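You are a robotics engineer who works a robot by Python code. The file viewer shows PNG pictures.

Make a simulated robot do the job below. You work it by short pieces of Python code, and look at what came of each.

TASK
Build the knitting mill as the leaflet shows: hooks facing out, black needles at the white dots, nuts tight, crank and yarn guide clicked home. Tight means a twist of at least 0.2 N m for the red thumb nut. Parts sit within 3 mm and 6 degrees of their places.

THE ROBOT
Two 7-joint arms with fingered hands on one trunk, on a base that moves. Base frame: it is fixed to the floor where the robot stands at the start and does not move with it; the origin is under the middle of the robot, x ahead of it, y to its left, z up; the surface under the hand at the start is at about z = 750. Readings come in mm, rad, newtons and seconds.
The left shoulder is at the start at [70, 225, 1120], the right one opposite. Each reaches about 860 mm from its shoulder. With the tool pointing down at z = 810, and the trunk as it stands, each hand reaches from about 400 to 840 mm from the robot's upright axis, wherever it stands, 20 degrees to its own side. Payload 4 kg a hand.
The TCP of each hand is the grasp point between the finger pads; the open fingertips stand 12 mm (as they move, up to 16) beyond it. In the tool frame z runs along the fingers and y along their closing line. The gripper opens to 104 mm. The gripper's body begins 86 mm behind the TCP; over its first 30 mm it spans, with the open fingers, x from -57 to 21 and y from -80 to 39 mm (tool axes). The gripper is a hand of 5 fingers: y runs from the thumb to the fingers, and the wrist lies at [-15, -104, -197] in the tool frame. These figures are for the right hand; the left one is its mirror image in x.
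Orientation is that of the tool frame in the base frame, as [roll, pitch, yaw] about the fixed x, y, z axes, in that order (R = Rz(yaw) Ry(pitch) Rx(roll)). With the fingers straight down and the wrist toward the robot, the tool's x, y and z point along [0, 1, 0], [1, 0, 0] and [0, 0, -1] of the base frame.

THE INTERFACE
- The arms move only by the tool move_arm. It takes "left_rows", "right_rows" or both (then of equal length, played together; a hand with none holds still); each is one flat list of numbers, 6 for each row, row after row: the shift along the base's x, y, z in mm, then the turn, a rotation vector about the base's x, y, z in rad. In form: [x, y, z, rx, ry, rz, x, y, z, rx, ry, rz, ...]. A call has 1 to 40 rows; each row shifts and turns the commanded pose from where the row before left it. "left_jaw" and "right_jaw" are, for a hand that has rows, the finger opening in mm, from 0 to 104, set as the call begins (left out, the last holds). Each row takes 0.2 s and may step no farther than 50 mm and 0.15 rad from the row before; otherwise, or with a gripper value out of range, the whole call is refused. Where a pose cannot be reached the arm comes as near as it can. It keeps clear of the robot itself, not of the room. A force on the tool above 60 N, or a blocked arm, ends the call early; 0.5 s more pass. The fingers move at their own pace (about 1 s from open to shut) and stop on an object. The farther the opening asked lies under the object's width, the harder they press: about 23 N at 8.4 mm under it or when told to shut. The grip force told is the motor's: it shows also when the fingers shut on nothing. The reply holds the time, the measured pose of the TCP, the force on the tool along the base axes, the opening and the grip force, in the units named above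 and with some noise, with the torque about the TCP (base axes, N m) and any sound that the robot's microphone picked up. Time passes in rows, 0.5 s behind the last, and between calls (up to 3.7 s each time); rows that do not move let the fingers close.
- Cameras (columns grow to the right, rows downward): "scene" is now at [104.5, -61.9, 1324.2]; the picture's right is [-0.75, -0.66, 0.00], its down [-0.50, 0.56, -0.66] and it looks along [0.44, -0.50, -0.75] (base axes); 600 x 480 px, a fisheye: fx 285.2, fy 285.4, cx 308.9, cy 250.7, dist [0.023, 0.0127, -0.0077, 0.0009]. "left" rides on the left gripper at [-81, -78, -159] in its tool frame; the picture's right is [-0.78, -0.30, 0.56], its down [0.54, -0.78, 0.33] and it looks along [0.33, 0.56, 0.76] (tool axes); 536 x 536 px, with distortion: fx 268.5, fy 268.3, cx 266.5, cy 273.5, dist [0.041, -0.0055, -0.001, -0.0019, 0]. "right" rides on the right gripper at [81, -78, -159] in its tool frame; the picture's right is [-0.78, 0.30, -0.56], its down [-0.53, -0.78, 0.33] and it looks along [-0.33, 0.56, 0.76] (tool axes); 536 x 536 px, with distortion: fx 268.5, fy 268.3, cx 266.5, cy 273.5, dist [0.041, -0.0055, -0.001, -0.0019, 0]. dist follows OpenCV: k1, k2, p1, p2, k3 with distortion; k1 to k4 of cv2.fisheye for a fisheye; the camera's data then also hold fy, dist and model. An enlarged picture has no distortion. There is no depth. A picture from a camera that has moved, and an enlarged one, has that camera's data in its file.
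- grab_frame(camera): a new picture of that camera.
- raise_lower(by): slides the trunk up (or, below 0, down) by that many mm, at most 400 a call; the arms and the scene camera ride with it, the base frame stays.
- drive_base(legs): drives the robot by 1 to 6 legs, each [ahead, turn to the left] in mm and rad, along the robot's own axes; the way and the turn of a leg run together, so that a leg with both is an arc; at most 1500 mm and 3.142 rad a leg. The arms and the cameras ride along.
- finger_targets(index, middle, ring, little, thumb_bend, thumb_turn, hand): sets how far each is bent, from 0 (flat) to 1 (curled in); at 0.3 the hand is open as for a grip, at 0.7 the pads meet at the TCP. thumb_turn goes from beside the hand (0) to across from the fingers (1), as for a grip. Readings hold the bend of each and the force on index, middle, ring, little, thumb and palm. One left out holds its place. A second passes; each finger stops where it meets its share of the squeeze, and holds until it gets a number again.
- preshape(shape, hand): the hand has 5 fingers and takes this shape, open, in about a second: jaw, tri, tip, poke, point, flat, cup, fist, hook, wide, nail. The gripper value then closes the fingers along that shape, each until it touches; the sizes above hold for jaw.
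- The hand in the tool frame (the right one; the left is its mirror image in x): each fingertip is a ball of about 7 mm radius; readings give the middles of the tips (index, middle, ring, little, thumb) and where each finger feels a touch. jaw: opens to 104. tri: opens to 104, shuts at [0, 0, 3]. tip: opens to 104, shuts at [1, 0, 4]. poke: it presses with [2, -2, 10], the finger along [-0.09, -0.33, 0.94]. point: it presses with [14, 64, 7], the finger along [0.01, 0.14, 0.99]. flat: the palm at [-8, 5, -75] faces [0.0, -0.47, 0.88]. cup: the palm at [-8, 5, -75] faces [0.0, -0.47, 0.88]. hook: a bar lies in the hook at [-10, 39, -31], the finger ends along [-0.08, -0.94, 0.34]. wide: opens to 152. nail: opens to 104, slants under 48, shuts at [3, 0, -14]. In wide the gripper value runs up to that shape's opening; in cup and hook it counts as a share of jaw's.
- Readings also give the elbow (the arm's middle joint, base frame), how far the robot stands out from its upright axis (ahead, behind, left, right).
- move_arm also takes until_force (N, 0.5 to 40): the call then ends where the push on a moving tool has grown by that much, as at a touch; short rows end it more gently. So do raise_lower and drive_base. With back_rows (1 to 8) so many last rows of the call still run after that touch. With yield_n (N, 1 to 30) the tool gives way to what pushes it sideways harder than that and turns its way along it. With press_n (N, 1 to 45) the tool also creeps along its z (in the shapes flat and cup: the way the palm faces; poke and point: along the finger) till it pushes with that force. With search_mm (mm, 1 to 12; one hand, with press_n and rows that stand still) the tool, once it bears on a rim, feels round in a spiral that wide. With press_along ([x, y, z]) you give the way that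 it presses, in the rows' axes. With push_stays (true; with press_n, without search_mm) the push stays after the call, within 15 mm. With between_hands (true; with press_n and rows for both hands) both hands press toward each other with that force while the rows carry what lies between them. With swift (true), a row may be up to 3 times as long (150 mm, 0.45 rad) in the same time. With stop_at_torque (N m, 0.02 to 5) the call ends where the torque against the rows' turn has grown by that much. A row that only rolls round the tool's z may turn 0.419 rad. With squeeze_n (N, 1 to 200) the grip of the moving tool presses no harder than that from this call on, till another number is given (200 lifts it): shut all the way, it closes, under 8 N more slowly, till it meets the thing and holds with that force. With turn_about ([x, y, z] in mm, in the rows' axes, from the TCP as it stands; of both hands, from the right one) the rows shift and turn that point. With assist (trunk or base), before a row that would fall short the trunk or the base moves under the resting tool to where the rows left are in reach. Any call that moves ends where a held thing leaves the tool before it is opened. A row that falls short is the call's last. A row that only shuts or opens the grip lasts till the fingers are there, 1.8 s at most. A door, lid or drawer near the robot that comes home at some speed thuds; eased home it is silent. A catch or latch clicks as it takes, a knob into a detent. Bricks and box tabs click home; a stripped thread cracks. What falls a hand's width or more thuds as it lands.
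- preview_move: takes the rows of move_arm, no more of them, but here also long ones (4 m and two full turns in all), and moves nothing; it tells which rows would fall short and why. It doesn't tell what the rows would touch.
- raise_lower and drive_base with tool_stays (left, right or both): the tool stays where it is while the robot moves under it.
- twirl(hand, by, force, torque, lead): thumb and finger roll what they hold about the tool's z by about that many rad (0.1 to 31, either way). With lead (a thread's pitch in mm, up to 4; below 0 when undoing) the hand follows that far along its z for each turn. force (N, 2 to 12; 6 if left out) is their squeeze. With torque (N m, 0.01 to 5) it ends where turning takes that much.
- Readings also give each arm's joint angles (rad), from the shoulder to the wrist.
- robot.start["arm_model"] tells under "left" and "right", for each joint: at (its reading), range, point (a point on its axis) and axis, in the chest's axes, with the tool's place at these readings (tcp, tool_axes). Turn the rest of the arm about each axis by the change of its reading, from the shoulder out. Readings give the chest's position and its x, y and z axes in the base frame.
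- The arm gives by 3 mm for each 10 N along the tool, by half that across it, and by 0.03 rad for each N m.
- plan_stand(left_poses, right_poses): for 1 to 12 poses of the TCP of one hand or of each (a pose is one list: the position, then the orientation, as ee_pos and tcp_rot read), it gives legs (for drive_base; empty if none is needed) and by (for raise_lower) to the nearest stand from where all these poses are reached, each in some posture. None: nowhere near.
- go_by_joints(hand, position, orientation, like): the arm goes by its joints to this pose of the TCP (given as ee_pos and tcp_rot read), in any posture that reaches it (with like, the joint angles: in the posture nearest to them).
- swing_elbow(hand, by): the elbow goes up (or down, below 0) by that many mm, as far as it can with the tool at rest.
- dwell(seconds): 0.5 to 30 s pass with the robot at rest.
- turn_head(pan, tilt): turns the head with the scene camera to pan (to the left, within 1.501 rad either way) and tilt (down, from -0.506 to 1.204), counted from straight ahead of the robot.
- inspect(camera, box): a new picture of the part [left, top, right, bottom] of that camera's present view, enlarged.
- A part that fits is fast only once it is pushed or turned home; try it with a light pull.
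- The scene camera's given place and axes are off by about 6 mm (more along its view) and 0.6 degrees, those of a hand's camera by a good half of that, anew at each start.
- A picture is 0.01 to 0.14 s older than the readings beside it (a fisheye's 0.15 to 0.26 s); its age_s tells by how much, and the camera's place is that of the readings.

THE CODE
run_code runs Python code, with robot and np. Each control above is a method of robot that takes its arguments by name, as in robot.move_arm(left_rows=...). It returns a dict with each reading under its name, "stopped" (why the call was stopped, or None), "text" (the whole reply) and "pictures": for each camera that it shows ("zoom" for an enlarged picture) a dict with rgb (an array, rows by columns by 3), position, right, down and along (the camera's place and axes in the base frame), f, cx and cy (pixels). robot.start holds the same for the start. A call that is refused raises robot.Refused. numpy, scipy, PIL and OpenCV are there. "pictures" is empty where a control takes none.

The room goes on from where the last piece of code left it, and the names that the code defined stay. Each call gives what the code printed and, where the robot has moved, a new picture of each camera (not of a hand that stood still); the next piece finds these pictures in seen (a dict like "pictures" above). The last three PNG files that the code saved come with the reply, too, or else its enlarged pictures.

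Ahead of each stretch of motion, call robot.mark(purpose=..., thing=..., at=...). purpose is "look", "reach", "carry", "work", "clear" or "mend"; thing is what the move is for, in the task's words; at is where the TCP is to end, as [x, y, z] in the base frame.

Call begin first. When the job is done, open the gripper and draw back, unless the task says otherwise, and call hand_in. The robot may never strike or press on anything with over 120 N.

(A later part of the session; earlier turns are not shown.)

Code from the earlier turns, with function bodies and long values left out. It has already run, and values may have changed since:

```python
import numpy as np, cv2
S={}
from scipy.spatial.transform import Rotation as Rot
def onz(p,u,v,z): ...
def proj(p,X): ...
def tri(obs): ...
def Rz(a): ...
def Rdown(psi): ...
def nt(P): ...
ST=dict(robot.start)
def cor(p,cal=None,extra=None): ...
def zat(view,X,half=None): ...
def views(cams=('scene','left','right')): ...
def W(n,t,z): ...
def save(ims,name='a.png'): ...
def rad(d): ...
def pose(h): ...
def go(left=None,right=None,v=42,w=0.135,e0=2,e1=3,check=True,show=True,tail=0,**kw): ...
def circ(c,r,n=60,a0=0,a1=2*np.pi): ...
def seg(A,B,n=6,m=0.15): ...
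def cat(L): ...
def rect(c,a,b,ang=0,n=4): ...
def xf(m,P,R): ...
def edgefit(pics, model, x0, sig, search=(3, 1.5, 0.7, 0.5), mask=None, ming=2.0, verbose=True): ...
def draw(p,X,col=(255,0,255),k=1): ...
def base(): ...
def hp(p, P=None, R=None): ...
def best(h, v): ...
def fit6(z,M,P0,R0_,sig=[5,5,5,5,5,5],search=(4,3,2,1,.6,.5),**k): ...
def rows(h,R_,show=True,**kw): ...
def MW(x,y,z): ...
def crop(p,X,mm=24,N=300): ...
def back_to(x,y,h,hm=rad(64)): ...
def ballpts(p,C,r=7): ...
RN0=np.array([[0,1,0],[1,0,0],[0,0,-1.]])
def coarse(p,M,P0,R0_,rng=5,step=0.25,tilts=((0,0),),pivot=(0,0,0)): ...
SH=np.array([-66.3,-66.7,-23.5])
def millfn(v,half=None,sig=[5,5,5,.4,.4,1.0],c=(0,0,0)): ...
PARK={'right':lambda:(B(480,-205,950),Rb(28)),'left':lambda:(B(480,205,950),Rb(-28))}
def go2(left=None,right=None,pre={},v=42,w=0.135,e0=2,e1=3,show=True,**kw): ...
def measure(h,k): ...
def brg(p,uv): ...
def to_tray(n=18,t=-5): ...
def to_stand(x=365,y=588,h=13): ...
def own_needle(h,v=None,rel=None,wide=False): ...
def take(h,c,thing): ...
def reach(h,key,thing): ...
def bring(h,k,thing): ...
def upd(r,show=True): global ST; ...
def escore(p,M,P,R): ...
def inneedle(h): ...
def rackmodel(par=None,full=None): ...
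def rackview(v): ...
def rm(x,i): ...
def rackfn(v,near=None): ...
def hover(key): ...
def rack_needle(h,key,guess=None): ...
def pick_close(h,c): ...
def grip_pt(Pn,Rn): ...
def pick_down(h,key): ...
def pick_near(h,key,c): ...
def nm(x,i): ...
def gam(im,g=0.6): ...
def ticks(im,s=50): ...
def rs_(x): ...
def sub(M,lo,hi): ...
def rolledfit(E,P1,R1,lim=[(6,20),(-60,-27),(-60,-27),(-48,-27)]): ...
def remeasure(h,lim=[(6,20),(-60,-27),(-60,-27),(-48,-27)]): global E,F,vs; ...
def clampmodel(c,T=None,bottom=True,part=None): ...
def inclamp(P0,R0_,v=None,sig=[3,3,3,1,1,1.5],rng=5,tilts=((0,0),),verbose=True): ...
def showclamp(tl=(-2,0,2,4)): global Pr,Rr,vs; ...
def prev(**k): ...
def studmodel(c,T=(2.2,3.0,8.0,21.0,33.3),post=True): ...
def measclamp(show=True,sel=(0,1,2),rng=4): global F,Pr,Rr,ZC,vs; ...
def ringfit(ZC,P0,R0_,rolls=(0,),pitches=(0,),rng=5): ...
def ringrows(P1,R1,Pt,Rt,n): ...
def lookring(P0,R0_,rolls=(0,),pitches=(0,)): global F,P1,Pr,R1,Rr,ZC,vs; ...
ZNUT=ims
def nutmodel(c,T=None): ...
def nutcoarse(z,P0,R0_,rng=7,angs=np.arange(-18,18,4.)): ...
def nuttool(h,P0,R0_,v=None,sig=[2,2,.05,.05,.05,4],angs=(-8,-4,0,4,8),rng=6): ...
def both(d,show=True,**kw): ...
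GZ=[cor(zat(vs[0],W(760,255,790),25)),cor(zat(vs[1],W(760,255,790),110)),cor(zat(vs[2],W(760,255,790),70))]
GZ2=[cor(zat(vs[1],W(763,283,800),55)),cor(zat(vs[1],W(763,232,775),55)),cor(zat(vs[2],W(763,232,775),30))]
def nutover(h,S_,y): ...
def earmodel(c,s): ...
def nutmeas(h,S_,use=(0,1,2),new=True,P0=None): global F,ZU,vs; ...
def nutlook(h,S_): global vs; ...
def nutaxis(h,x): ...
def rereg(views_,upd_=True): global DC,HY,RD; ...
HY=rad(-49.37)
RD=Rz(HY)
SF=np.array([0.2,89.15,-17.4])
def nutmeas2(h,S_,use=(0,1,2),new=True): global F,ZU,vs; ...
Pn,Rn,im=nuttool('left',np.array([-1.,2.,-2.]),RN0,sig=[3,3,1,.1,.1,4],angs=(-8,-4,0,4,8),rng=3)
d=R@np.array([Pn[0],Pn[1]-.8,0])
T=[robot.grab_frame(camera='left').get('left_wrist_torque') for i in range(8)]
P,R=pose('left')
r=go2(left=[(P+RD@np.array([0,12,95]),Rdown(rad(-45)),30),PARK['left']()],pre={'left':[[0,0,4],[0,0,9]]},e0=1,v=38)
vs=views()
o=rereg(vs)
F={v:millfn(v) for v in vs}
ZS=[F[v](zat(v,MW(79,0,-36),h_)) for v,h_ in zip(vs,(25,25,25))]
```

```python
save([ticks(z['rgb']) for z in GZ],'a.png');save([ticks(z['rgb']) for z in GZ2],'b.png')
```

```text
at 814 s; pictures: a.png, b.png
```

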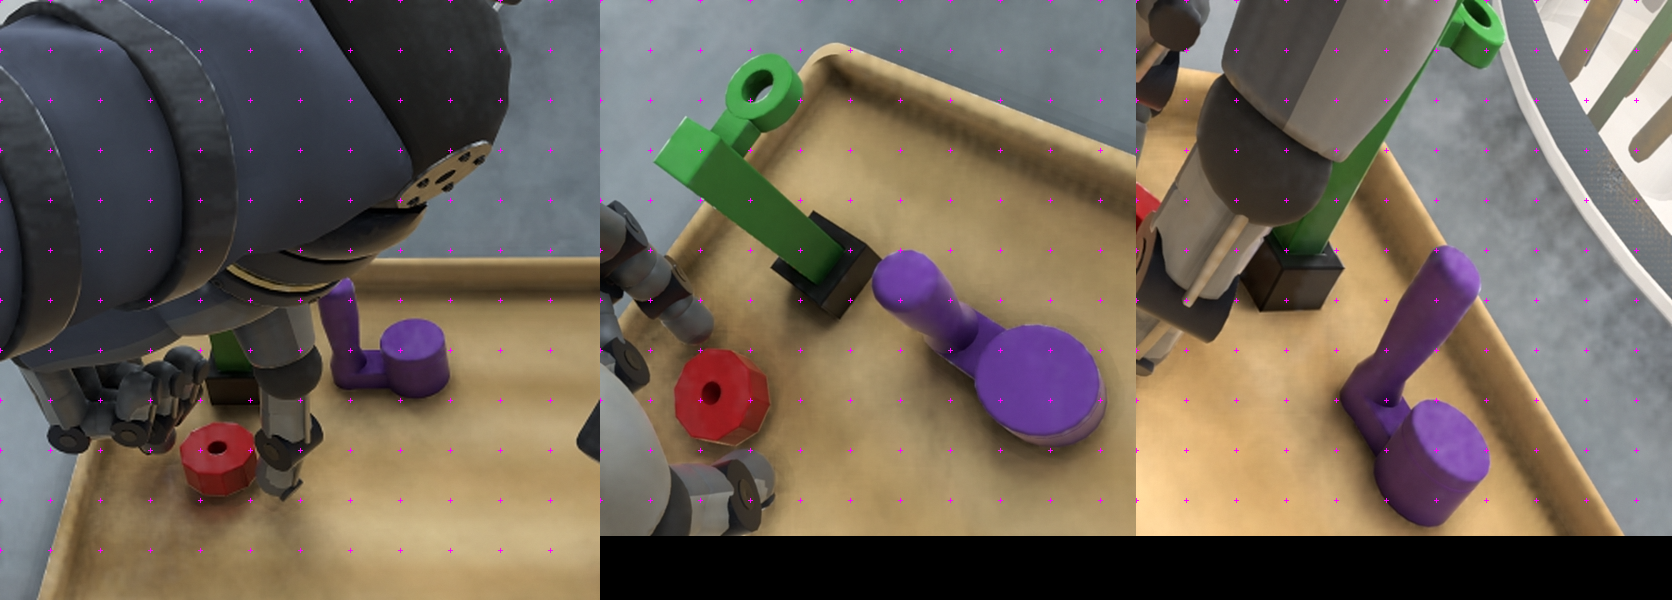

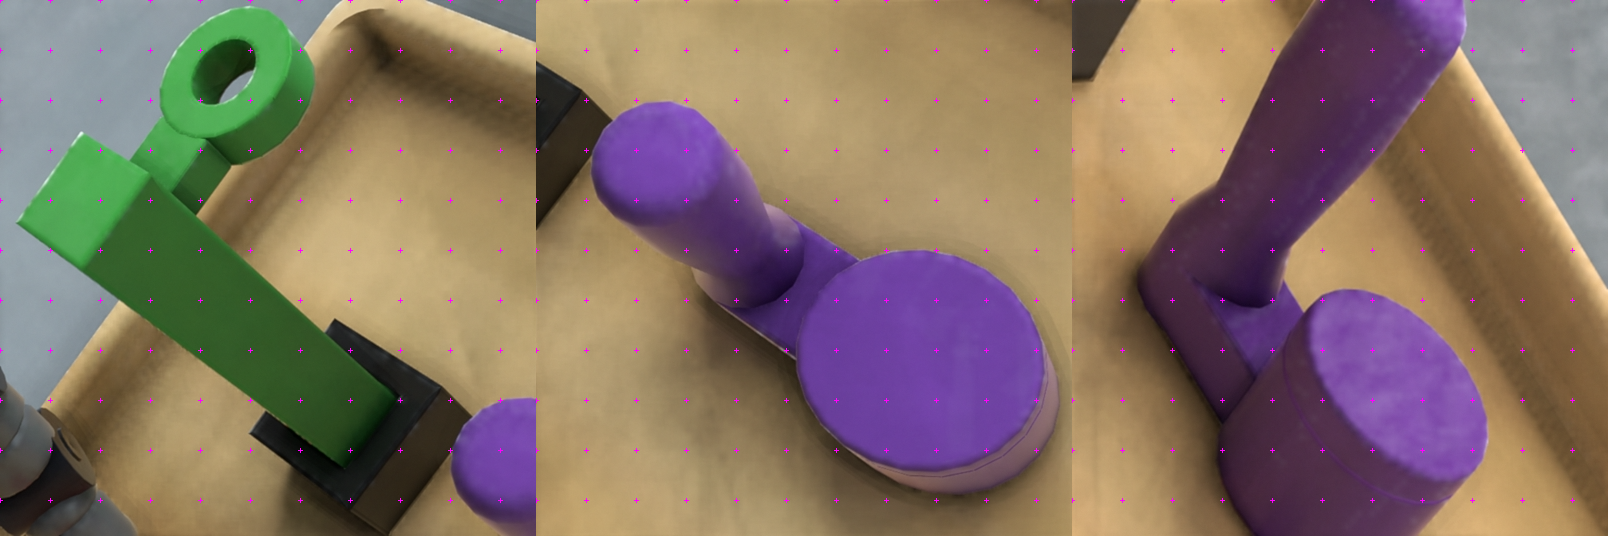

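```python
s0=ZNUT[0][0]
pts={'hub':[(GZ[0],413,342),(GZ[1],437,380),(GZ[2],313,441)],'knob':[(GZ[1],303,278),(GZ[2],316,257),(s0,420,133)],'eye':[(GZ[1],158,85),(GZ[2],342,15),(s0,301,50)],'post':[(GZ2[0],84,199),(s0,290,72)]}
TP={}
for k,o in pts.items():
    X,e=tri(o);TP[k]=X;print(k,nt(X).round(1),e.round(1))
def vsil(C,r,z0,z1,c,n=8):
    az=np.arctan2(c[1]-C[1],c[0]-C[0]);u=np.array([-np.sin(az),np.cos(az),0]);C=np.array([C[0],C[1],0.])
    return [seg(C+s*r*u+[0,0,z0],C+s*r*u+[0,0,z1],n,.08) for s in(1,-1)],az
CK=np.array([12,20,27,6,22.,6.,10.]) # hub r, hub height, knob distance, knob r, knob top above hub top, arm half width, arm height
def crankmodel(c,T=None):
    r,H,dk,rk,hk,aw,ah=CK if T is None else T
    L,az=vsil([0,0],r,0,-H,c);L+=[circ([0,0,0],r,36),circ([0,0,-H],r,16,az-1.45,az+1.45)]
    K,az2=vsil([dk,0],rk,hk-4,hk-16,c,8);L+=K+[circ([dk,0,hk-1.2],rk-.6,8,az2+np.pi-1.2,az2+np.pi+1.2)]
    sy=np.sign(c[1])
    if abs(c[1])>25: L+=[seg([r,sy*aw,-H],[dk,sy*aw,-H],6),seg([r,sy*aw,-H+ah],[dk-4,sy*aw,-H+ah],5)]
    return cat(L)
d=TP['knob']-TP['hub'];aK=np.arctan2(d[1],d[0]);print('arm heading',np.degrees(aK),np.hypot(*d[:2]),d[2]);RK0=Rz(aK);CK[2]=np.hypot(*d[:2]);CK[4]=d[2];CK[1]=TP['hub'][2]-756.5
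zs=[GZ[0],GZ[1],GZ[2],s0]
def m_(x,i):
    z=zs[i];return xf(crankmodel(RK0.T@(z['position']-TP['hub']),x[12:]),x[:3]+z['right']*x[4+2*i]+z['down']*x[5+2*i],Rz(rad(x[3]))@RK0)
x=edgefit(zs,m_,np.r_[TP['hub'],0,np.zeros(8),CK],[2,2,2,4]+[1]*8+[1,2,2,1,2,1.5,2],search=(2,1.2,.8,.5),ming=1)
CK=x[12:].copy();HUB=x[:3].copy();aK+=rad(x[3]);print(nt(HUB),np.degrees(aK),CK)
save([draw(crop(z,HUB+Rz(aK)@[12,0,0],36,450),m_(x,i)[0]) for i,z in enumerate(zs)],'a.png')
GD=np.array([6,58,19,8,3.8,1.0,7.]) # post half width, visible length, eye distance, eye r, hole r, eye top below post top, eye thickness
def guidemodel(c,T=None,full=False):
    hw,Lv,de,re,rh,dz,te=GD if T is None else T;L=[rect([0,0,0],2*hw,2*hw,0,6),circ([de,0,-dz],re,24,-2.6,2.6),circ([de,0,-dz],rh,14)]
    q=[(1,1),(-1,1),(-1,-1),(1,-1)];nr=[(0,1),(-1,0),(0,-1),(1,0)];fr=[n[0]*c[0]+n[1]*c[1]>8 for n in nr]
    for i in range(4):
        if fr[i] or fr[i-1]: L.append(seg([q[i][0]*hw,q[i][1]*hw,-8],[q[i][0]*hw,q[i][1]*hw,-Lv],22,.02))
    return cat(L)
d=TP['eye']-TP['post'];aG=np.arctan2(d[1],d[0]);print('eye heading',np.degrees(aG),np.hypot(*d[:2]),d[2]);RG0=Rz(rad(-47.4));GD[2]=np.hypot(*d[:2]);GD[1]=TP['post'][2]-772
zs=[GZ2[0],s0]
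def m_(x,i):
    z=zs[i];return xf(guidemodel(RG0.T@(z['position']-TP['post']),x[10:]),x[:3]+z['right']*x[6+2*i]+z['down']*x[7+2*i],Rot.from_rotvec(rad(x[3:6])).as_matrix()@RG0)
x=edgefit(zs,m_,np.r_[TP['post'],0,0,0,np.zeros(4),GD],[2,2,2,1.5,1.5,3]+[.7]*4+[.5,.01,1.5,1,1,1,.01],search=(2,1.2,.8,.5),ming=1)
GD=x[10:].copy();POST=x[:3].copy();RG=Rot.from_rotvec(rad(x[3:6])).as_matrix()@RG0;print(nt(POST),GD)
save([draw(z,m_(x,i)[0]) for i,z in enumerate(zs)],'b.png')
```

```text
hub [761.8 217.5 773.7] [0.4 0.6 0.9]
knob [760.5 243.1 801.5] [1.5 2.3 0.9]
eye [774.6 282.9 827.2] [0.4 0.3 0.2]
post [754.8 281.6 833.1] [0.3 0.3]
arm heading 43.72183540164396 25.678446949386718 27.824345939966975
fit [ 664.11 -432.69  774.75   -0.73   -0.28    0.45   -0.27    0.31   -0.72   -0.67   -0.85    0.58   11.7    18.65   24.82    6.78   27.55    6.31
    7.76] sd [0.46 0.23 0.31 0.08 0.34 0.38 0.28 0.49 0.22 0.47 0.34 0.38 0.01 0.04 0.03 0.02 0.06 0.05 0.07] n 401 inl 289
[762.26 217.34 774.75] 42.99618912802443 [11.7  18.65 24.82  6.78 27.55  6.31  7.76]
eye heading -45.372213621622286 19.854845411690757 -5.846395578333954
fit [ 707.71 -384.51  833.52    0.18   -0.01    2.15    0.46    0.46   -0.76   -0.13    5.96   61.09   18.73    7.42    2.18    1.13    7.  ] sd [0.57 0.48 0.49 0.04 0.05 0.12 0.57 0.53 0.45 0.42 0.01 0.01 0.12 0.04 0.05 0.08 0.01] n 206 inl 172
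[754.5  281.86 833.52] [ 5.96 61.09 18.73  7.42  2.18  1.13  7.  ]
at 814 s; pictures: a.png, b.png
```

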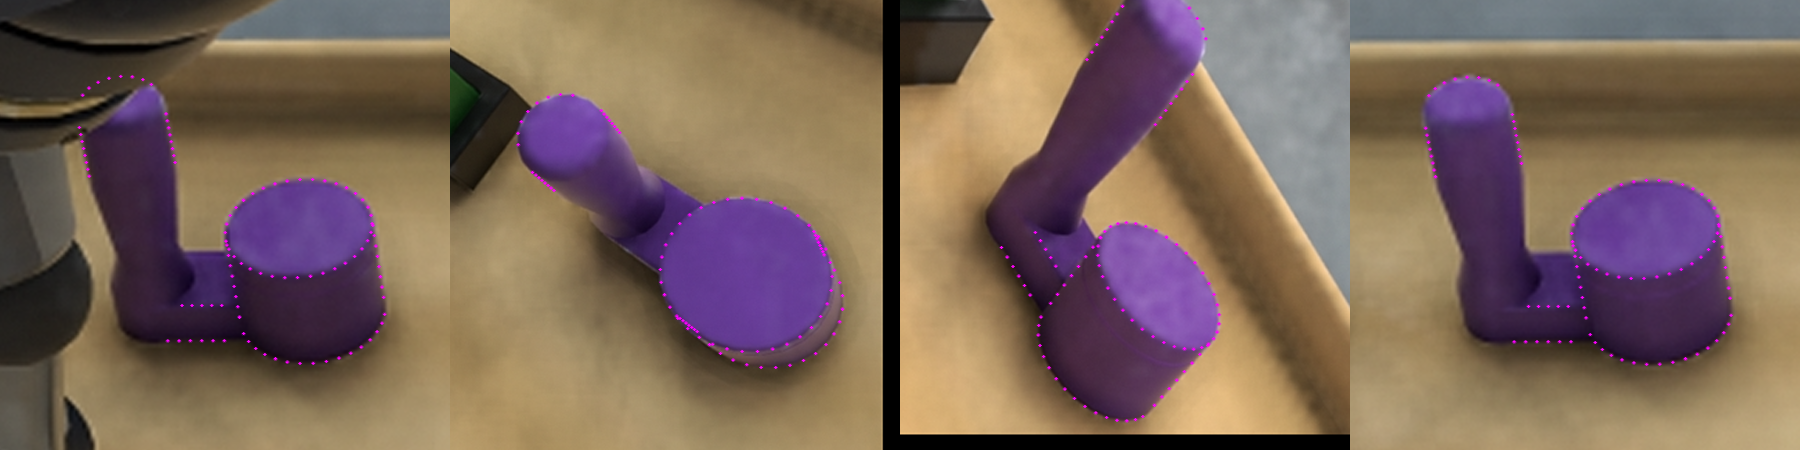

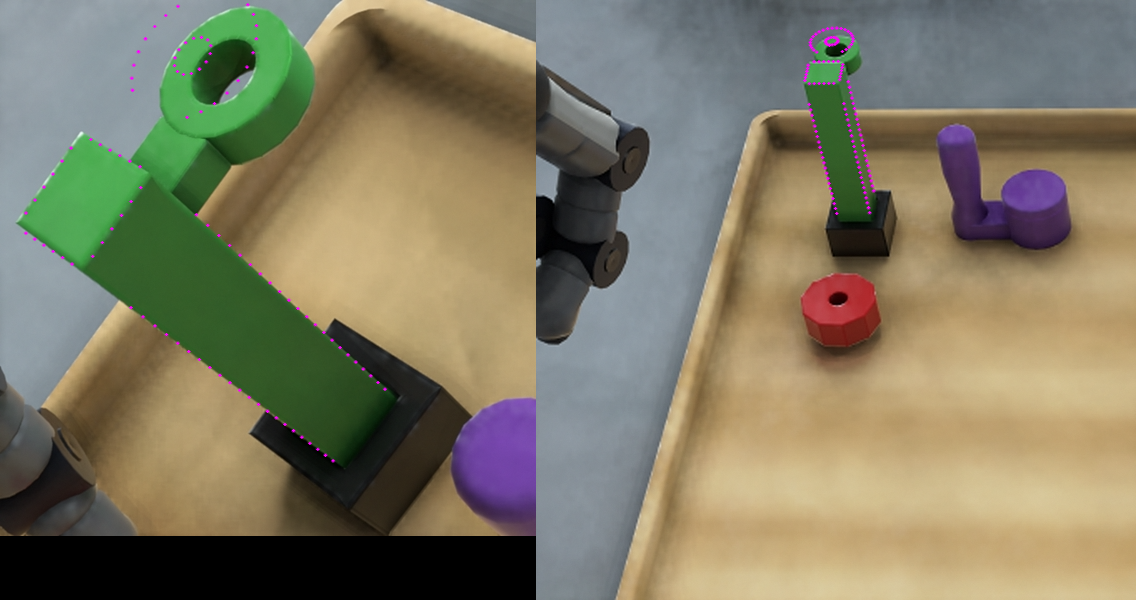

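```python
GD[2:]=[19.5,7.7,3.8,5.8,7]
x=edgefit(zs,m_,np.r_[POST,0,0,2.15,np.zeros(4),GD],[2,2,2,1.5,1.5,3]+[.7]*4+[.5,.01,1.5,1,1,1,.01],search=(1.5,1.2,.8,.5),ming=1)
GD=x[10:].copy();POST=x[:3].copy();RG=Rot.from_rotvec(rad(x[3:6])).as_matrix()@RG0;aG=np.arctan2(RG[1,0],RG[0,0]);print(nt(POST),np.degrees(aG),GD)
save([draw(z,m_(x,i)[0]) for i,z in enumerate(zs)],'b.png')
def lean(psi,lam): return Rdown(psi)@Rot.from_rotvec([0,-lam,0]).as_matrix()  # body leans toward tool +x
print(lean(0,rad(12)))
RcP=lean(HY+np.pi,rad(12));Pc=MW(SH[0],SH[1],-22)
print('crank',end=' ');prev(right=[(Pc+[0,-60,110],Rdown(HY+2.4),30),(Pc+[0,0,70],RcP,20),(Pc+[0,0,-6],None)])
RgP=Rdown(HY+np.pi/2);Pg=MW(79.3,0,21)
print('guide',end=' ');prev(left=[(Pg+[-40,30,110],RgP,30),(Pg+[0,0,40],None,10),(Pg+[0,0,-8],None)])
AM=robot.start['arm_model'];print({k:(np.round(v,2).tolist() if not isinstance(v,(list,dict)) else v) for k,v in AM['left'].items()} if isinstance(AM['left'],dict) else AM['left'])
```

```text
fit [ 708.47 -384.21  832.58    0.11   -0.12    0.98    0.23    0.53   -0.11   -0.7     6.     61.09   19.94    7.95    3.83    6.03    7.  ] sd [0.55 0.48 0.46 0.04 0.05 0.09 0.57 0.52 0.44 0.41 0.01 0.01 0.07 0.03 0.03 0.06 0.01] n 234 inl 190
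[754.76 282.63 832.58] -46.423855309973746 [ 6.   61.09 19.94  7.95  3.83  6.03  7.  ]
[[ 0.    1.    0.  ]
 [ 0.98  0.   -0.21]
 [-0.21  0.   -0.98]]
crank every row is in reach
guide every row is in reach
{'at': [1.88356, 0.05829, -1.53135, 1.64654, -1.90101, 1.61478, -1.56626], 'range': [[-1.15192, 2.96706], [-0.40143, 2.56563], [-2.56563, 2.56563], [0.03491, 2.51327], [-2.86234, 2.86234], [-2.00713, 2.00713], [-3.00197, 3.00197]], 'point': [[69.8, 155.2, 0.0], [69.8, 225.2, 0.0], [163.9, 231.0, 30.5], [384.1, 224.5, 102.6], [400.3, 125.1, 112.0], [394.3, -85.5, 118.8], [427.4, -85.5, 74.8]], 'axis': [[0.0, -1.0, 0.0002], [-0.3079, 0.0002, 0.9514], [-0.9498, -0.0584, -0.3073], [0.3098, -0.0395, -0.95], [0.0287, 0.9991, -0.0322], [0.7986, -0.0035, 0.6019], [-0.6019, -0.0009, 0.7986]], 'slides': [False, False, False, False, False, False, False], 'tcp': [498.7, -100.4, -78.5], 'tool_axes': [[-0.0014, 1.0, 0.0002], [1.0, 0.0014, 0.0001], [0.0001, 0.0002, -1.0]]}
at 814 s; pictures: scene, b.png
```

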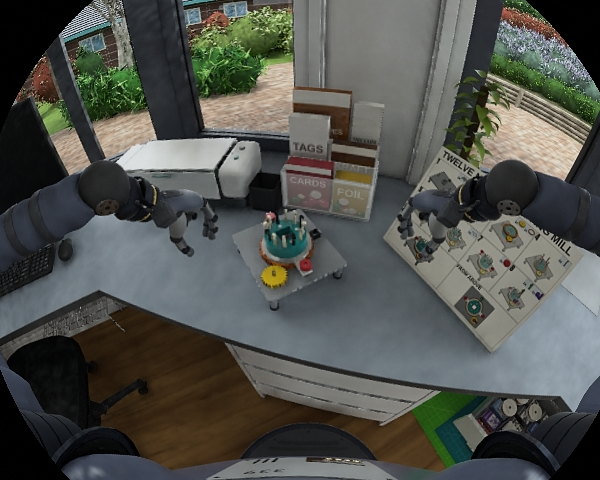

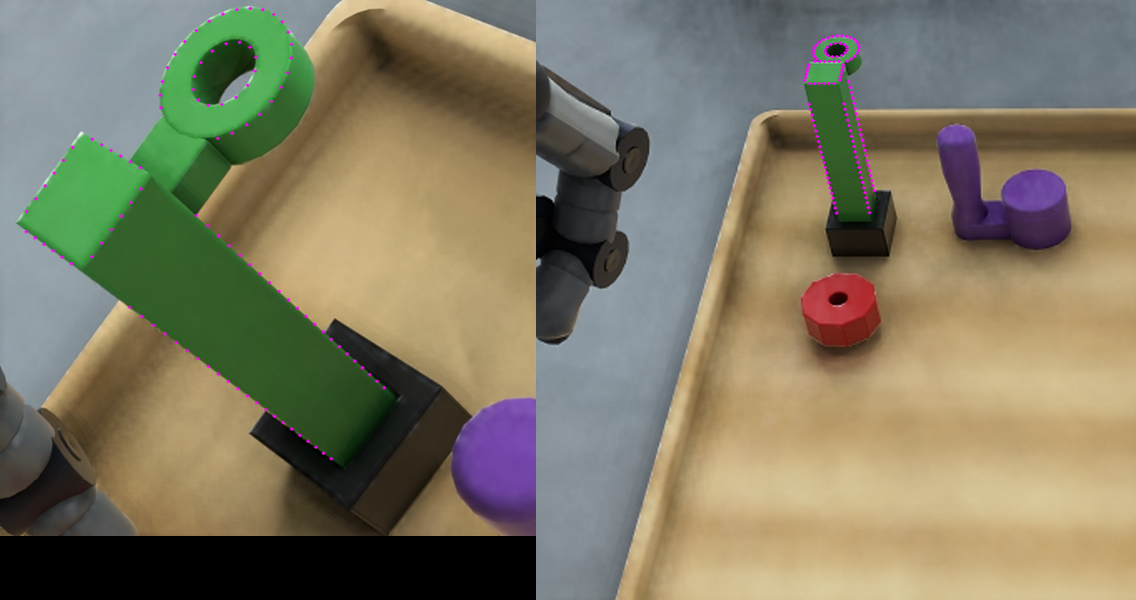

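```python
def asif(n,t,hd,wp):
    b=base();A=W(n,t,0);Q=Rz(b[2]-rad(hd));return [(Q@(np.array(p[0])-[A[0],A[1],0])+[b[0],b[1],0],None if p[1] is None else Q@p[1],*p[2:]) for p in wp]
RgK=Rdown(aG-np.pi/2);PgK=POST+[0,0,-5.5]
RcK=lean(aK-np.pi/2,rad(12));PcK=HUB+[0,0,-2.5]
for t_ in(100,140):
    for hd in(-68,-78):
        print('guide',t_,hd,end=' ');prev(left=asif(12,t_,hd,[(PgK+[0,0,60],RgK,10),(PgK+[0,0,-3],None)]))
    for hd in(-38,-28,-18):
        print('crank',t_,hd,end=' ');prev(right=asif(12,t_,hd,[(PcK+[0,0,90],RcK,10),(PcK+[0,0,-3],None)]))
for t_ in(100,130):
    A=W(15,t_,0);print([np.round(back_to(A[0],A[1],rad(-75),rad(hm)),2).tolist() for hm in(61,62,63,64)])
```

```text
guide 100 -68 every row is in reach
guide 100 -78 every row is in reach
crank 100 -38 right hand would fall short: row 12, 13 (row 12: the arm is stretched; short by 25.0 mm and 0.0 rad; the last pose is in reach with the trunk moved by -100.0 mm; with assist the robot looks for a place from which the rows are in reach)
crank 100 -28 every row is in reach
crank 100 -18 every row is in reach
guide 140 -68 every row is in reach
guide 140 -78 every row is in reach
crank 140 -38 every row is in reach
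crank 140 -28 every row is in reach
crank 140 -18 every row is in reach
[[[-3.36, 0.89], [-597.43, 0.0], [0.0, -2.37]], [[-28.05, 0.91], [-575.9, 0.0], [0.0, -2.39]], [[-51.93, 0.92], [-555.12, 0.0], [0.0, -2.41]], [[-75.04, 0.94], [-535.06, 0.0], [0.0, -2.43]]]
[[[21.28, 0.89], [-590.76, 0.0], [0.0, -2.37]], [[-2.66, 0.91], [-569.93, 0.0], [0.0, -2.39]], [[-25.82, 0.92], [-549.85, 0.0], [0.0, -2.41]], [[-48.24, 0.94], [-530.45, 0.0], [0.0, -2.43]]]
at 814 s; pictures: scene
```

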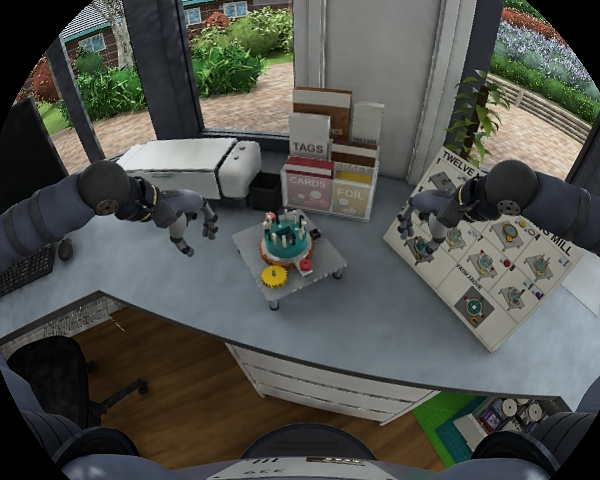

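```python
robot.mark(purpose='reach',thing='green yarn guide',at=PgK.tolist())
A=W(15,115,0);r=upd(robot.drive_base(legs=back_to(A[0],A[1],rad(-72),rad(63))),False);print(nt(np.array(r['chest position'])),np.degrees(base()[2]),r['stopped'])
vs=views();zs=[cor(zat(vs[0],POST+[0,0,-10],55)),cor(zat(vs[1],POST+[0,0,-10],90)),cor(zat(vs[2],POST+[0,0,-10],90))]
# outline of the planned hand: top of the curled fingers and back of the hand
box=np.array([[x_,y_,z_] for x_ in(-24,58) for y_ in(-60,45) for z_ in(-25,-129)]);Bx=PgK+box@RgK.T
save([draw(z,np.vstack([Bx,POST])) for z in zs],'a.png')
```

```text
[  16.7   112.95 1117.2 ] -69.96500622602527 None
at 825 s; pictures: scene, right, left, a.png
```

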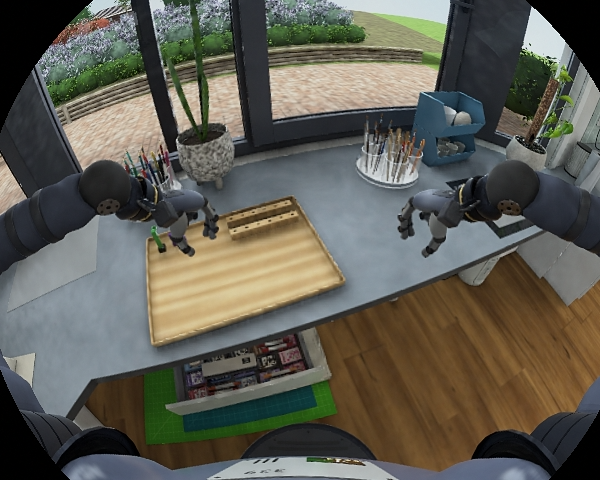

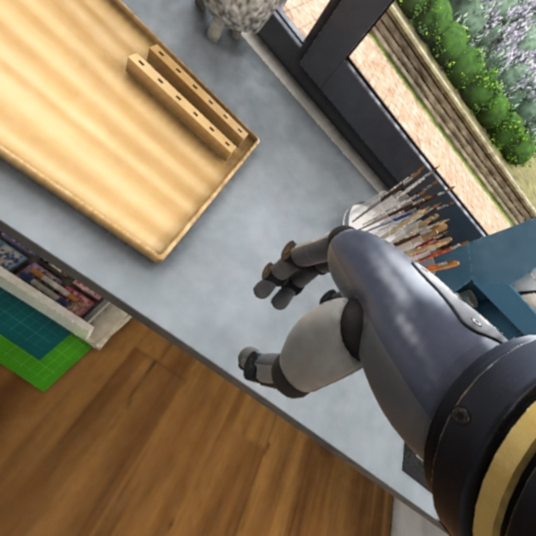

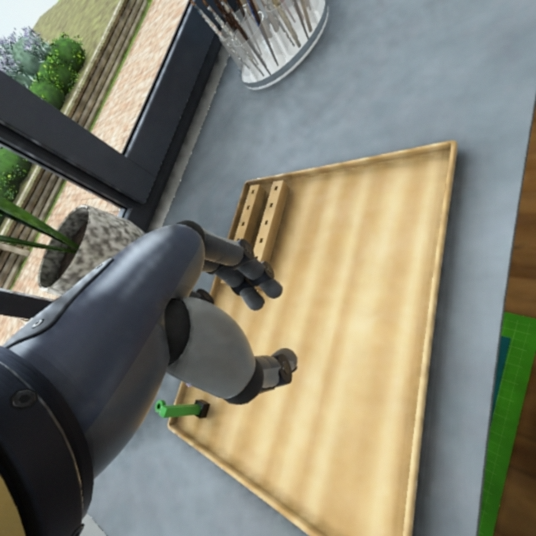

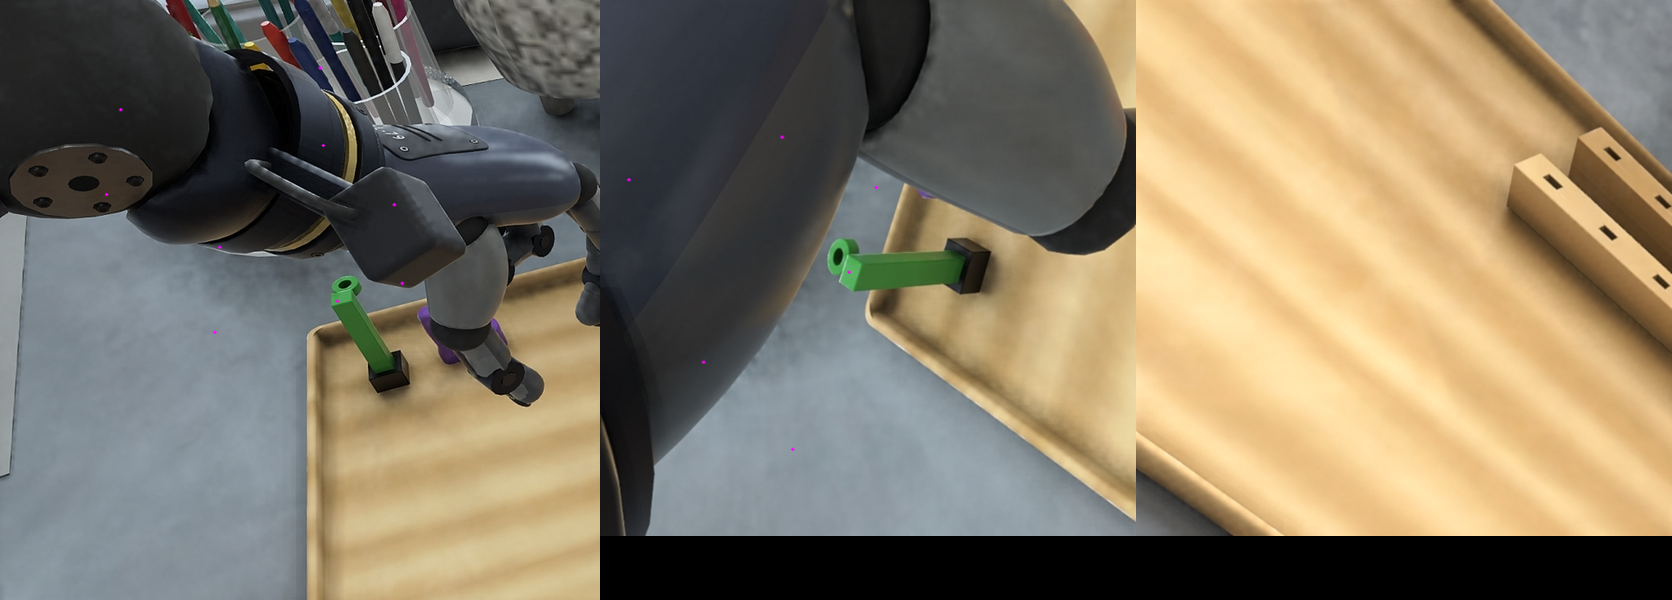

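```python
sv=cor(S[s0['view']]);print('pen holder front',[nt(onz(sv,u,v,752)).round(0) for u,v in[(245,188),(222,184),(268,184)]])
front=min(nt(onz(sv,245,188,752))[0],900)
if front>835:
    r=upd(robot.preshape(shape='tip',hand='left'),False)
    r=go(left=[(PgK+[0,0,75],RgK,25),(PgK+[0,0,26],None)],left_jaw=24,v=34);print(r['left_fingertips'])
def guidetool(P0,R0_,v=None,sig=[3,3,2,1.5,1.5,3],Lv=None,rng=5,tilts=((0,0),)):
    v=v or views(('left',))[0];P,R=best('left',v);z=hp(zat(v,P+R@(P0+R0_@[4,0,-25]),60));T=GD.copy();T[1]=Lv or T[1]
    M=guidemodel(R0_.T@(z['position']-P0),T);P1,R1,s=coarse(z,M,P0,R0_,rng,.3,tilts=tilts,pivot=(0,0,-9));d=P1-z['position'];P1=z['position']+d*(P0[2]-z['position'][2])/d[2]
    return fit6(z,M,P1,R1,sig=sig,search=(1.5,1,.6,.4),ming=1,verbose=False)
v=views(('left',))[0];P,R=best('left',v);Pg_,Rg_,im=guidetool(R.T@(POST-P),R.T@RG,v);print(Pg_,R.T@(POST-P),Rg_);save([im],'a.png')
```

```text
pen holder front [array([933., 312., 752.]), array([960., 403., 752.]), array([956., 234., 752.])]
t=828.8 stopped=None base=[97.5, 62.5, -1.219] chest=[96.5, 60.5, 1120.6]
 left: [707.8, -384.4, 851.7] yaw=-136.5 tilt=0.1 F=[-0.2, 0.2, 0.4] T=[0.05, -0.04, 0.04] gap=25.4 grip=0.1 ff=[0.1, 0.0, 0.0, 0.0, 0.0, 0.0] q=[1.4, 0.86, -1.48, 0.72, 2.17, -1.32, -1.42]
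 left joints allow a turn about the tool's z of: [0.175, -3.491]
[[-1.4, 18.9, 4.2], [9.4, -3.9, -46.2], [24.8, -7.1, -54.7], [35.6, -8.3, -61.3], [0.6, -19.7, 2.9]]
[ 5.04  3.09 24.81] [ 0.75  0.11 19.46] [[ 1.   -0.02 -0.03]
 [-0.02 -1.   -0.02]
 [-0.03  0.02 -1.  ]]
at 829 s; pictures: scene, left, a.png
```

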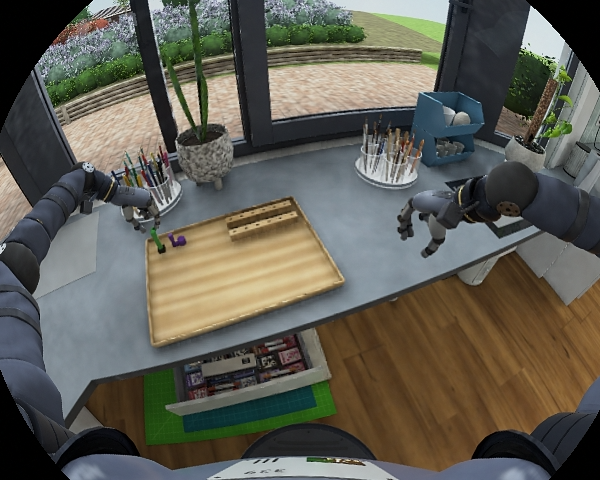

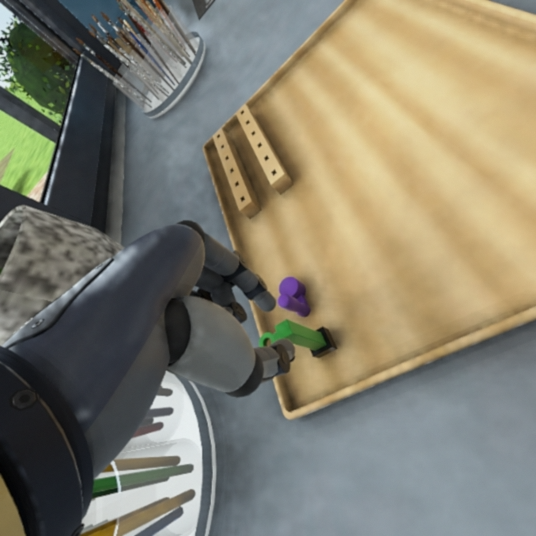

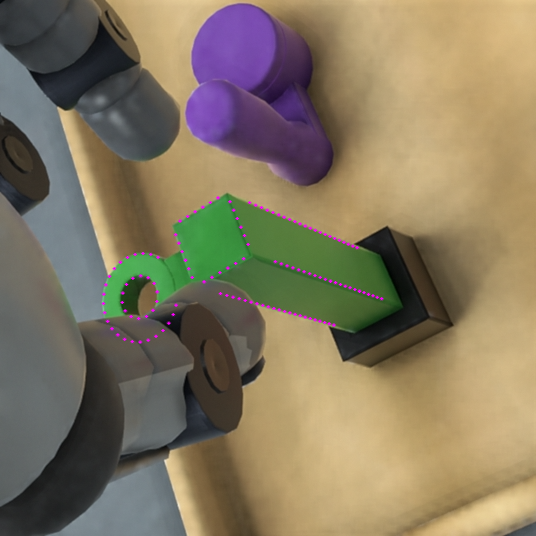

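```python
vs=views();P,R=best('left',vs[1]);zl=cor(zat(vs[1],POST+[0,0,-20],60));zsn=cor(zat(vs[0],POST+[0,0,-15],25))
Pg_,Rg_,im=guidetool(R.T@(POST-P),R.T@RG,vs[1],sig=[3,3,.05,1,1,3]);print(Pg_,Rg_)
Pw=P+R@Pg_;M=guidemodel((R@Rg_).T@(zsn['position']-Pw));P1,_,s=coarse(zsn,M,Pw,R@Rg_,6,.3)
X,e=tri([(zl,*proj(zl,Pw)),(zsn,*proj(zsn,P1))]);print('tri',R.T@(X-P),e)
tips=[P+R@np.array(ST['left_fingertips'][i]) for i in(0,4)]
save([im,draw(zsn,np.vstack([xf(M,P1,R@Rg_)[0]]+[ballpts(zsn,t)[0] for t in tips]))],'a.png')
```

```text
[ 2.42  0.62 19.48] [[ 1.   -0.01 -0.02]
 [-0.01 -1.   -0.02]
 [-0.02  0.02 -1.  ]]
tri [ 1.84  0.06 19.26] [0.56 0.56]
at 829 s; pictures: a.png
```

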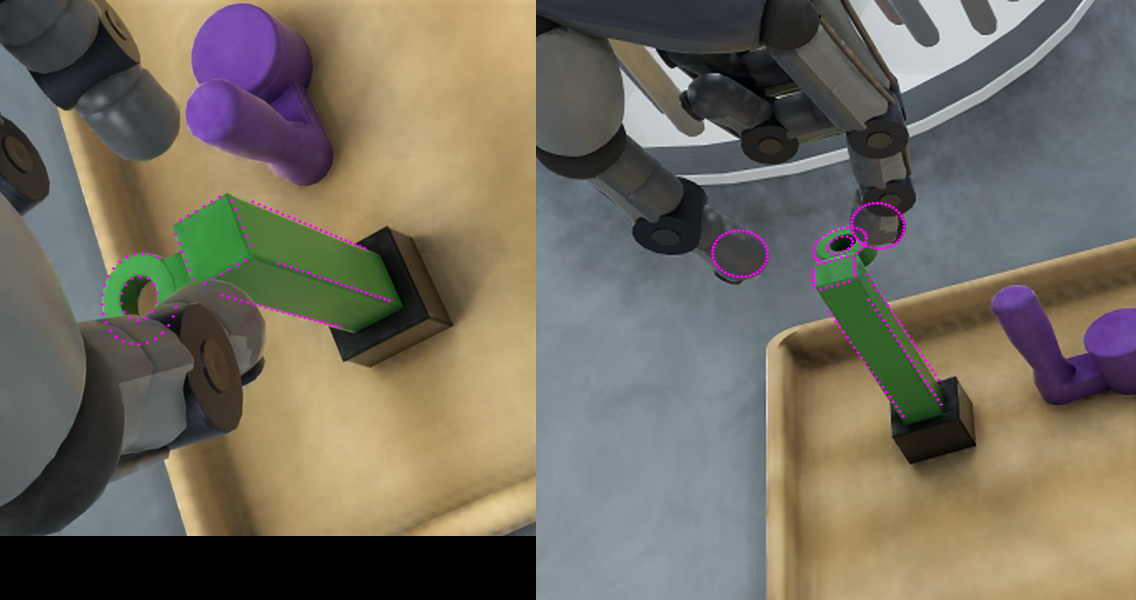

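```python
P,R=pose('left');d=R@np.array([2.4,.8,0])
r=rows('left',[d*.5+[0,0,-3],d*.5+[0,0,-6],[0,0,-7],[0,0,-5.5],[0,0,-3],[0,0,-1]]);print(r['left_fingertips'])
Pg_,Rg_,im=guidetool(np.array([-.3,-.4,-6.1]),Rg_,sig=[3,3,.3,1,1,3]);print(Pg_,Rg_,'at pad height',Pg_+Rg_@[0,0,-9.5]);save([im],'a.png')
```

```text
t=830.4 stopped=None base=[97.5, 62.5, -1.219] chest=[96.3, 61.5, 1118.4]
 left: [708.2, -386.7, 826.4] yaw=-136.4 tilt=0.1 F=[-0.4, 0.5, 0.0] T=[0.0, -0.01, 0.01] gap=25.4 grip=0.1 ff=[0.0, 0.0, 0.0, 0.1, 0.0, 0.1] q=[1.38, 0.83, -1.52, 0.67, 2.22, -1.29, -1.47]
 left joints allow a turn about the tool's z of: [0.175, -3.491]
[[-1.4, 18.9, 4.2], [9.4, -3.9, -46.2], [24.8, -7.1, -54.7], [35.6, -8.3, -61.3], [0.6, -19.7, 2.9]]
[ 1.72  0.19 -5.37] [[ 1.   -0.   -0.01]
 [-0.   -1.   -0.02]
 [-0.01  0.02 -1.  ]] at pad height [1.8  0.35 4.12]
at 830 s; pictures: scene, left, a.png
```

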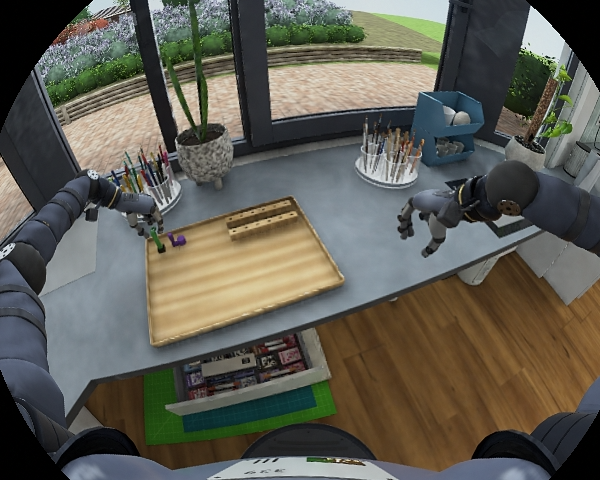

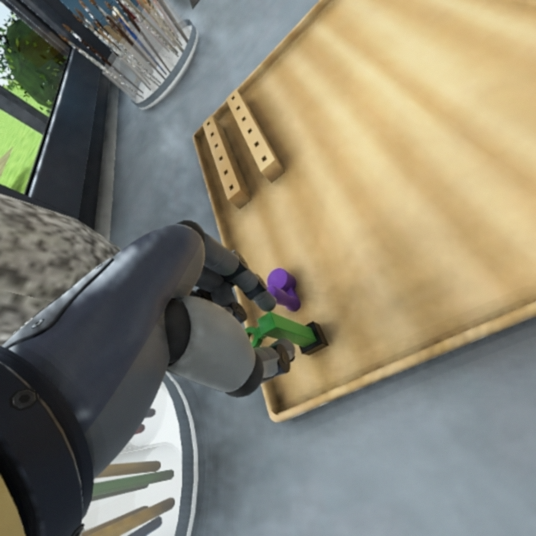

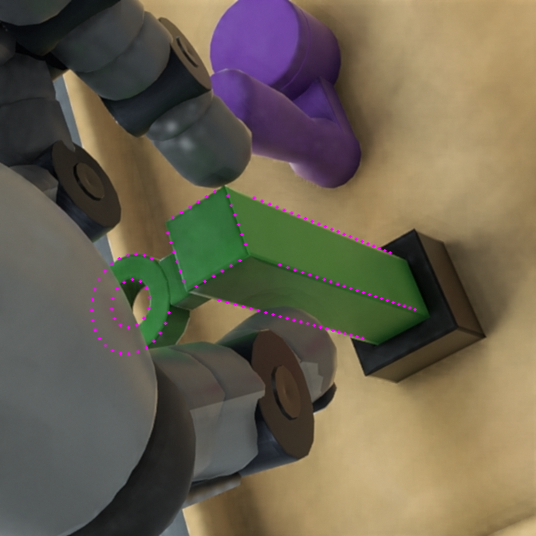

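```python
P,R=pose('left');d=R@np.array([2.1,.8,0])
r=rows('left',[d,[0,0,0],[0,0,0],[0,0,0]],jaw=0,squeeze_n=10);print(r['left_fingertips'],r['left_touch'])
tp=r['left_fingertips']
if abs(tp[0][0]-tp[4][0])<4 and min(r['left_finger forces'][0],r['left_finger forces'][4])>3:
    robot.mark(purpose='carry',thing='green yarn guide',at=PARK['left']()[0].tolist())
    r=rows('left',[[0,0,2],[0,0,4],[0,0,6],[0,0,6],[0,0,5]],until_force=5);print(r['left_fingertips'])
Pg_,Rg_,im=guidetool(np.array([-.3,-.4,-5.5]),Rg_,sig=[3,3,.5,2,2,4]);print(Pg_,Rg_)
P,R=pose('left');vs=views();save([im,zat(vs[1],P+[0,0,-66],22)['rgb'],zat(vs[0],P+[0,0,-40],25)['rgb']],'a.png')
```

```text
t=831.7 stopped=None base=[97.5, 62.5, -1.219] chest=[96.4, 61.5, 1118.3]
 left: [710.0, -387.7, 827.3] yaw=-136.4 tilt=0.1 F=[0.4, 0.2, -0.4] T=[0.02, -0.02, 0.0] gap=11.4 grip=10.0 ff=[6.8, 0.0, 0.1, 0.1, 6.7, 0.0] q=[1.38, 0.82, -1.52, 0.65, 2.22, -1.3, -1.47]
 left joints allow a turn about the tool's z of: [0.175, -3.491]
[[-0.4, 9.5, 3.3], [8.7, -3.2, -48.9], [25.0, -6.9, -56.3], [35.8, -7.7, -62.5], [-0.1, -12.9, 2.0]] [[-0.9, 4.3, 3.1], None, None, None, [-0.1, -7.2, 1.2]]
t=833.2 stopped=None base=[97.5, 62.5, -1.219] chest=[96.3, 61.3, 1118.4]
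 left: [709.7, -386.7, 850.6] yaw=-136.4 tilt=0.1 F=[-0.3, 0.1, 0.1] T=[0.0, -0.02, 0.0] gap=10.2 grip=10.4 ff=[8.1, 0.1, 0.0, 0.0, 8.1, 0.0] q=[1.42, 0.84, -1.52, 0.68, 2.2, -1.33, -1.44]
 left joints allow a turn about the tool's z of: [0.175, -3.491]
[[-1.4, 8.1, 4.1], [7.9, -2.0, -58.0], [25.1, -4.9, -65.6], [37.1, -6.3, -70.1], [-0.1, -12.9, 2.0]]
[-0.18  0.01 -4.33] [[ 1.   -0.01 -0.04]
 [-0.01 -1.   -0.03]
 [-0.04  0.03 -1.  ]]
at 833 s; pictures: scene, left, a.png
```

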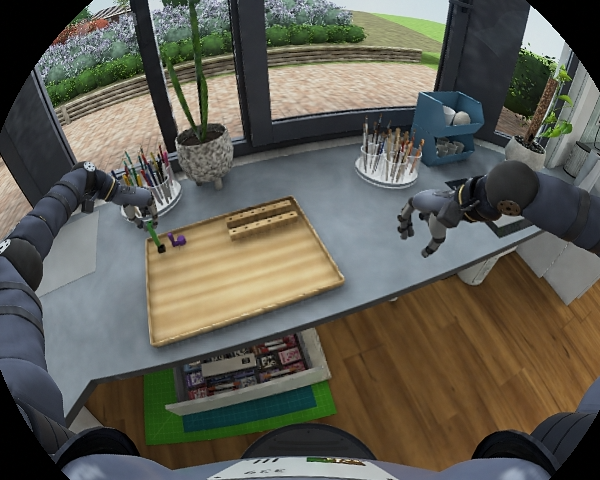

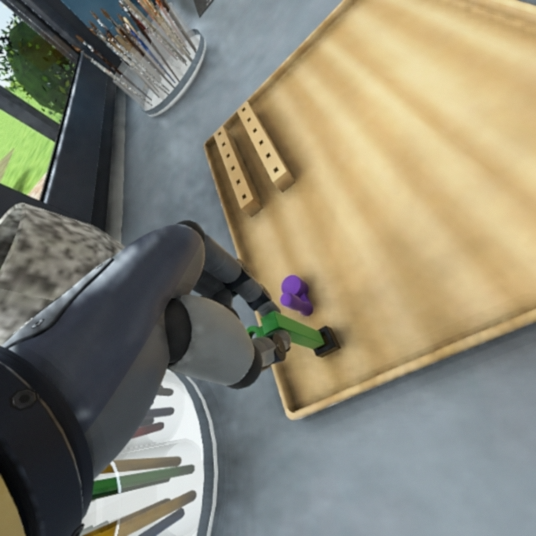

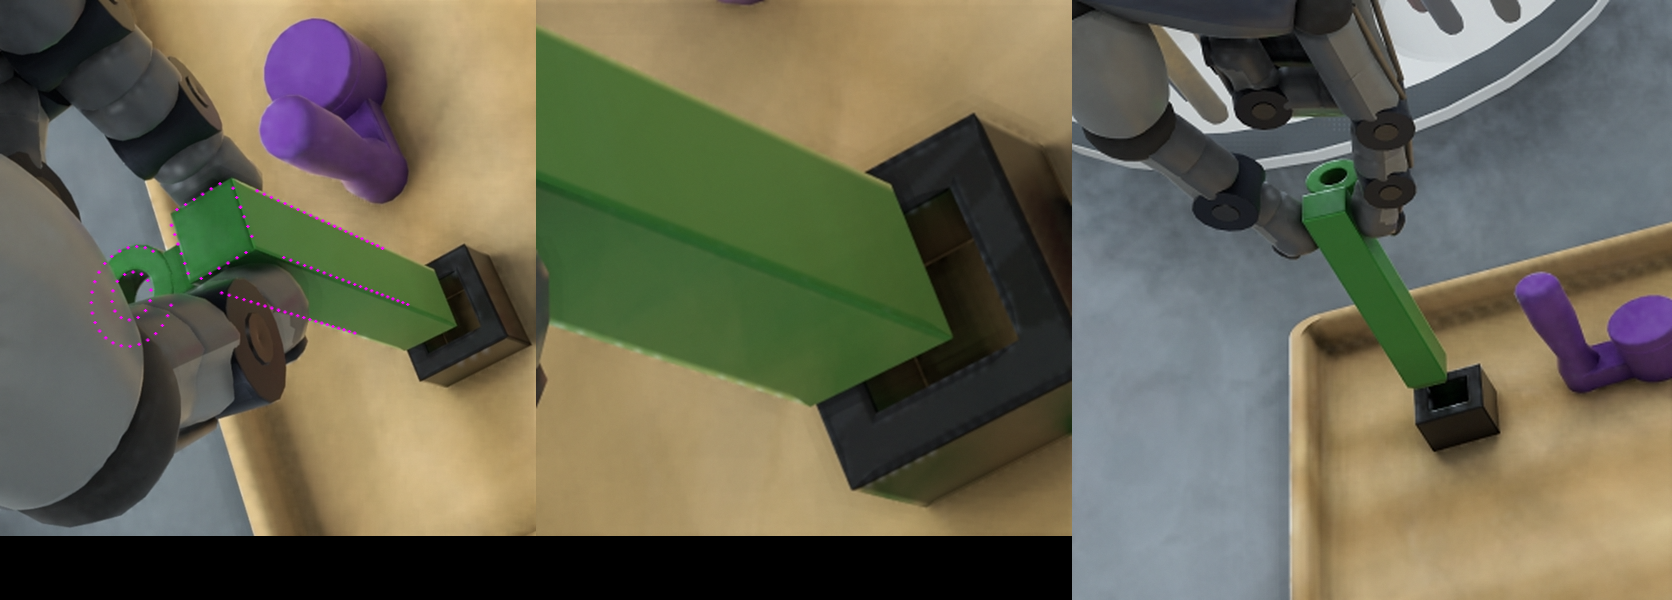

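```python
import inspect as _i
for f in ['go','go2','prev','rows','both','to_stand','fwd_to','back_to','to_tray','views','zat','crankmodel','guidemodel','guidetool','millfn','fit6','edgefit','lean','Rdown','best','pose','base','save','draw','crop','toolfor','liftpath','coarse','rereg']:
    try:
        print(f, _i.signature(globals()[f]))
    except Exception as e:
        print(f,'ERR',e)
print(PARK)
print(base(), pose('left'), pose('right'))
v=views(['scene','left','right'])
print(v.keys() if hasattr(v,'keys') else type(v))
```

```text
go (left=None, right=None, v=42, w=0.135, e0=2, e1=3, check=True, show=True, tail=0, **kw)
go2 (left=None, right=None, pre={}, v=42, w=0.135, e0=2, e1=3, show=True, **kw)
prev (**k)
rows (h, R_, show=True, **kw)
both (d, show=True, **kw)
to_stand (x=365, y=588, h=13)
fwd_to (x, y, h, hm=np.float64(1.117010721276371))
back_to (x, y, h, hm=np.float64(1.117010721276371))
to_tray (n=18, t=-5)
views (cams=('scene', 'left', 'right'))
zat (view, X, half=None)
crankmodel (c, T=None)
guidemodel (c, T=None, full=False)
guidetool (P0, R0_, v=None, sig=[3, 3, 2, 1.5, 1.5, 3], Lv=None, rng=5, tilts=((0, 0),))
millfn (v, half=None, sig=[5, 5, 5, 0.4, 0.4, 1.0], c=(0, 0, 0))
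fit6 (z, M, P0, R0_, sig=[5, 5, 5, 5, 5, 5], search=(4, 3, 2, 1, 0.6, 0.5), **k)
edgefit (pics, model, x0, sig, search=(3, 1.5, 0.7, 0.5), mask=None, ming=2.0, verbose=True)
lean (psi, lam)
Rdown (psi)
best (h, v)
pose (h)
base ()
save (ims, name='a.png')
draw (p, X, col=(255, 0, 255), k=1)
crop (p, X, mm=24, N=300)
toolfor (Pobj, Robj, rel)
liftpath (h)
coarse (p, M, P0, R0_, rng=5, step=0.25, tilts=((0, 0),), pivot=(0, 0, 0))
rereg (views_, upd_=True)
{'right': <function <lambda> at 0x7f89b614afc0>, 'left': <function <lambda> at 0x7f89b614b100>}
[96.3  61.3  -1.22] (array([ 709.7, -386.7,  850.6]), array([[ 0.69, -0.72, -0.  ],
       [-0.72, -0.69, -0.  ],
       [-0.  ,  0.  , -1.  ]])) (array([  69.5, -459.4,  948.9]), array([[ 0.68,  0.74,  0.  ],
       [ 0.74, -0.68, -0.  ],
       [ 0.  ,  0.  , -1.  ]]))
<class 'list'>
at 833 s; pictures: none, as the robot has not moved
```

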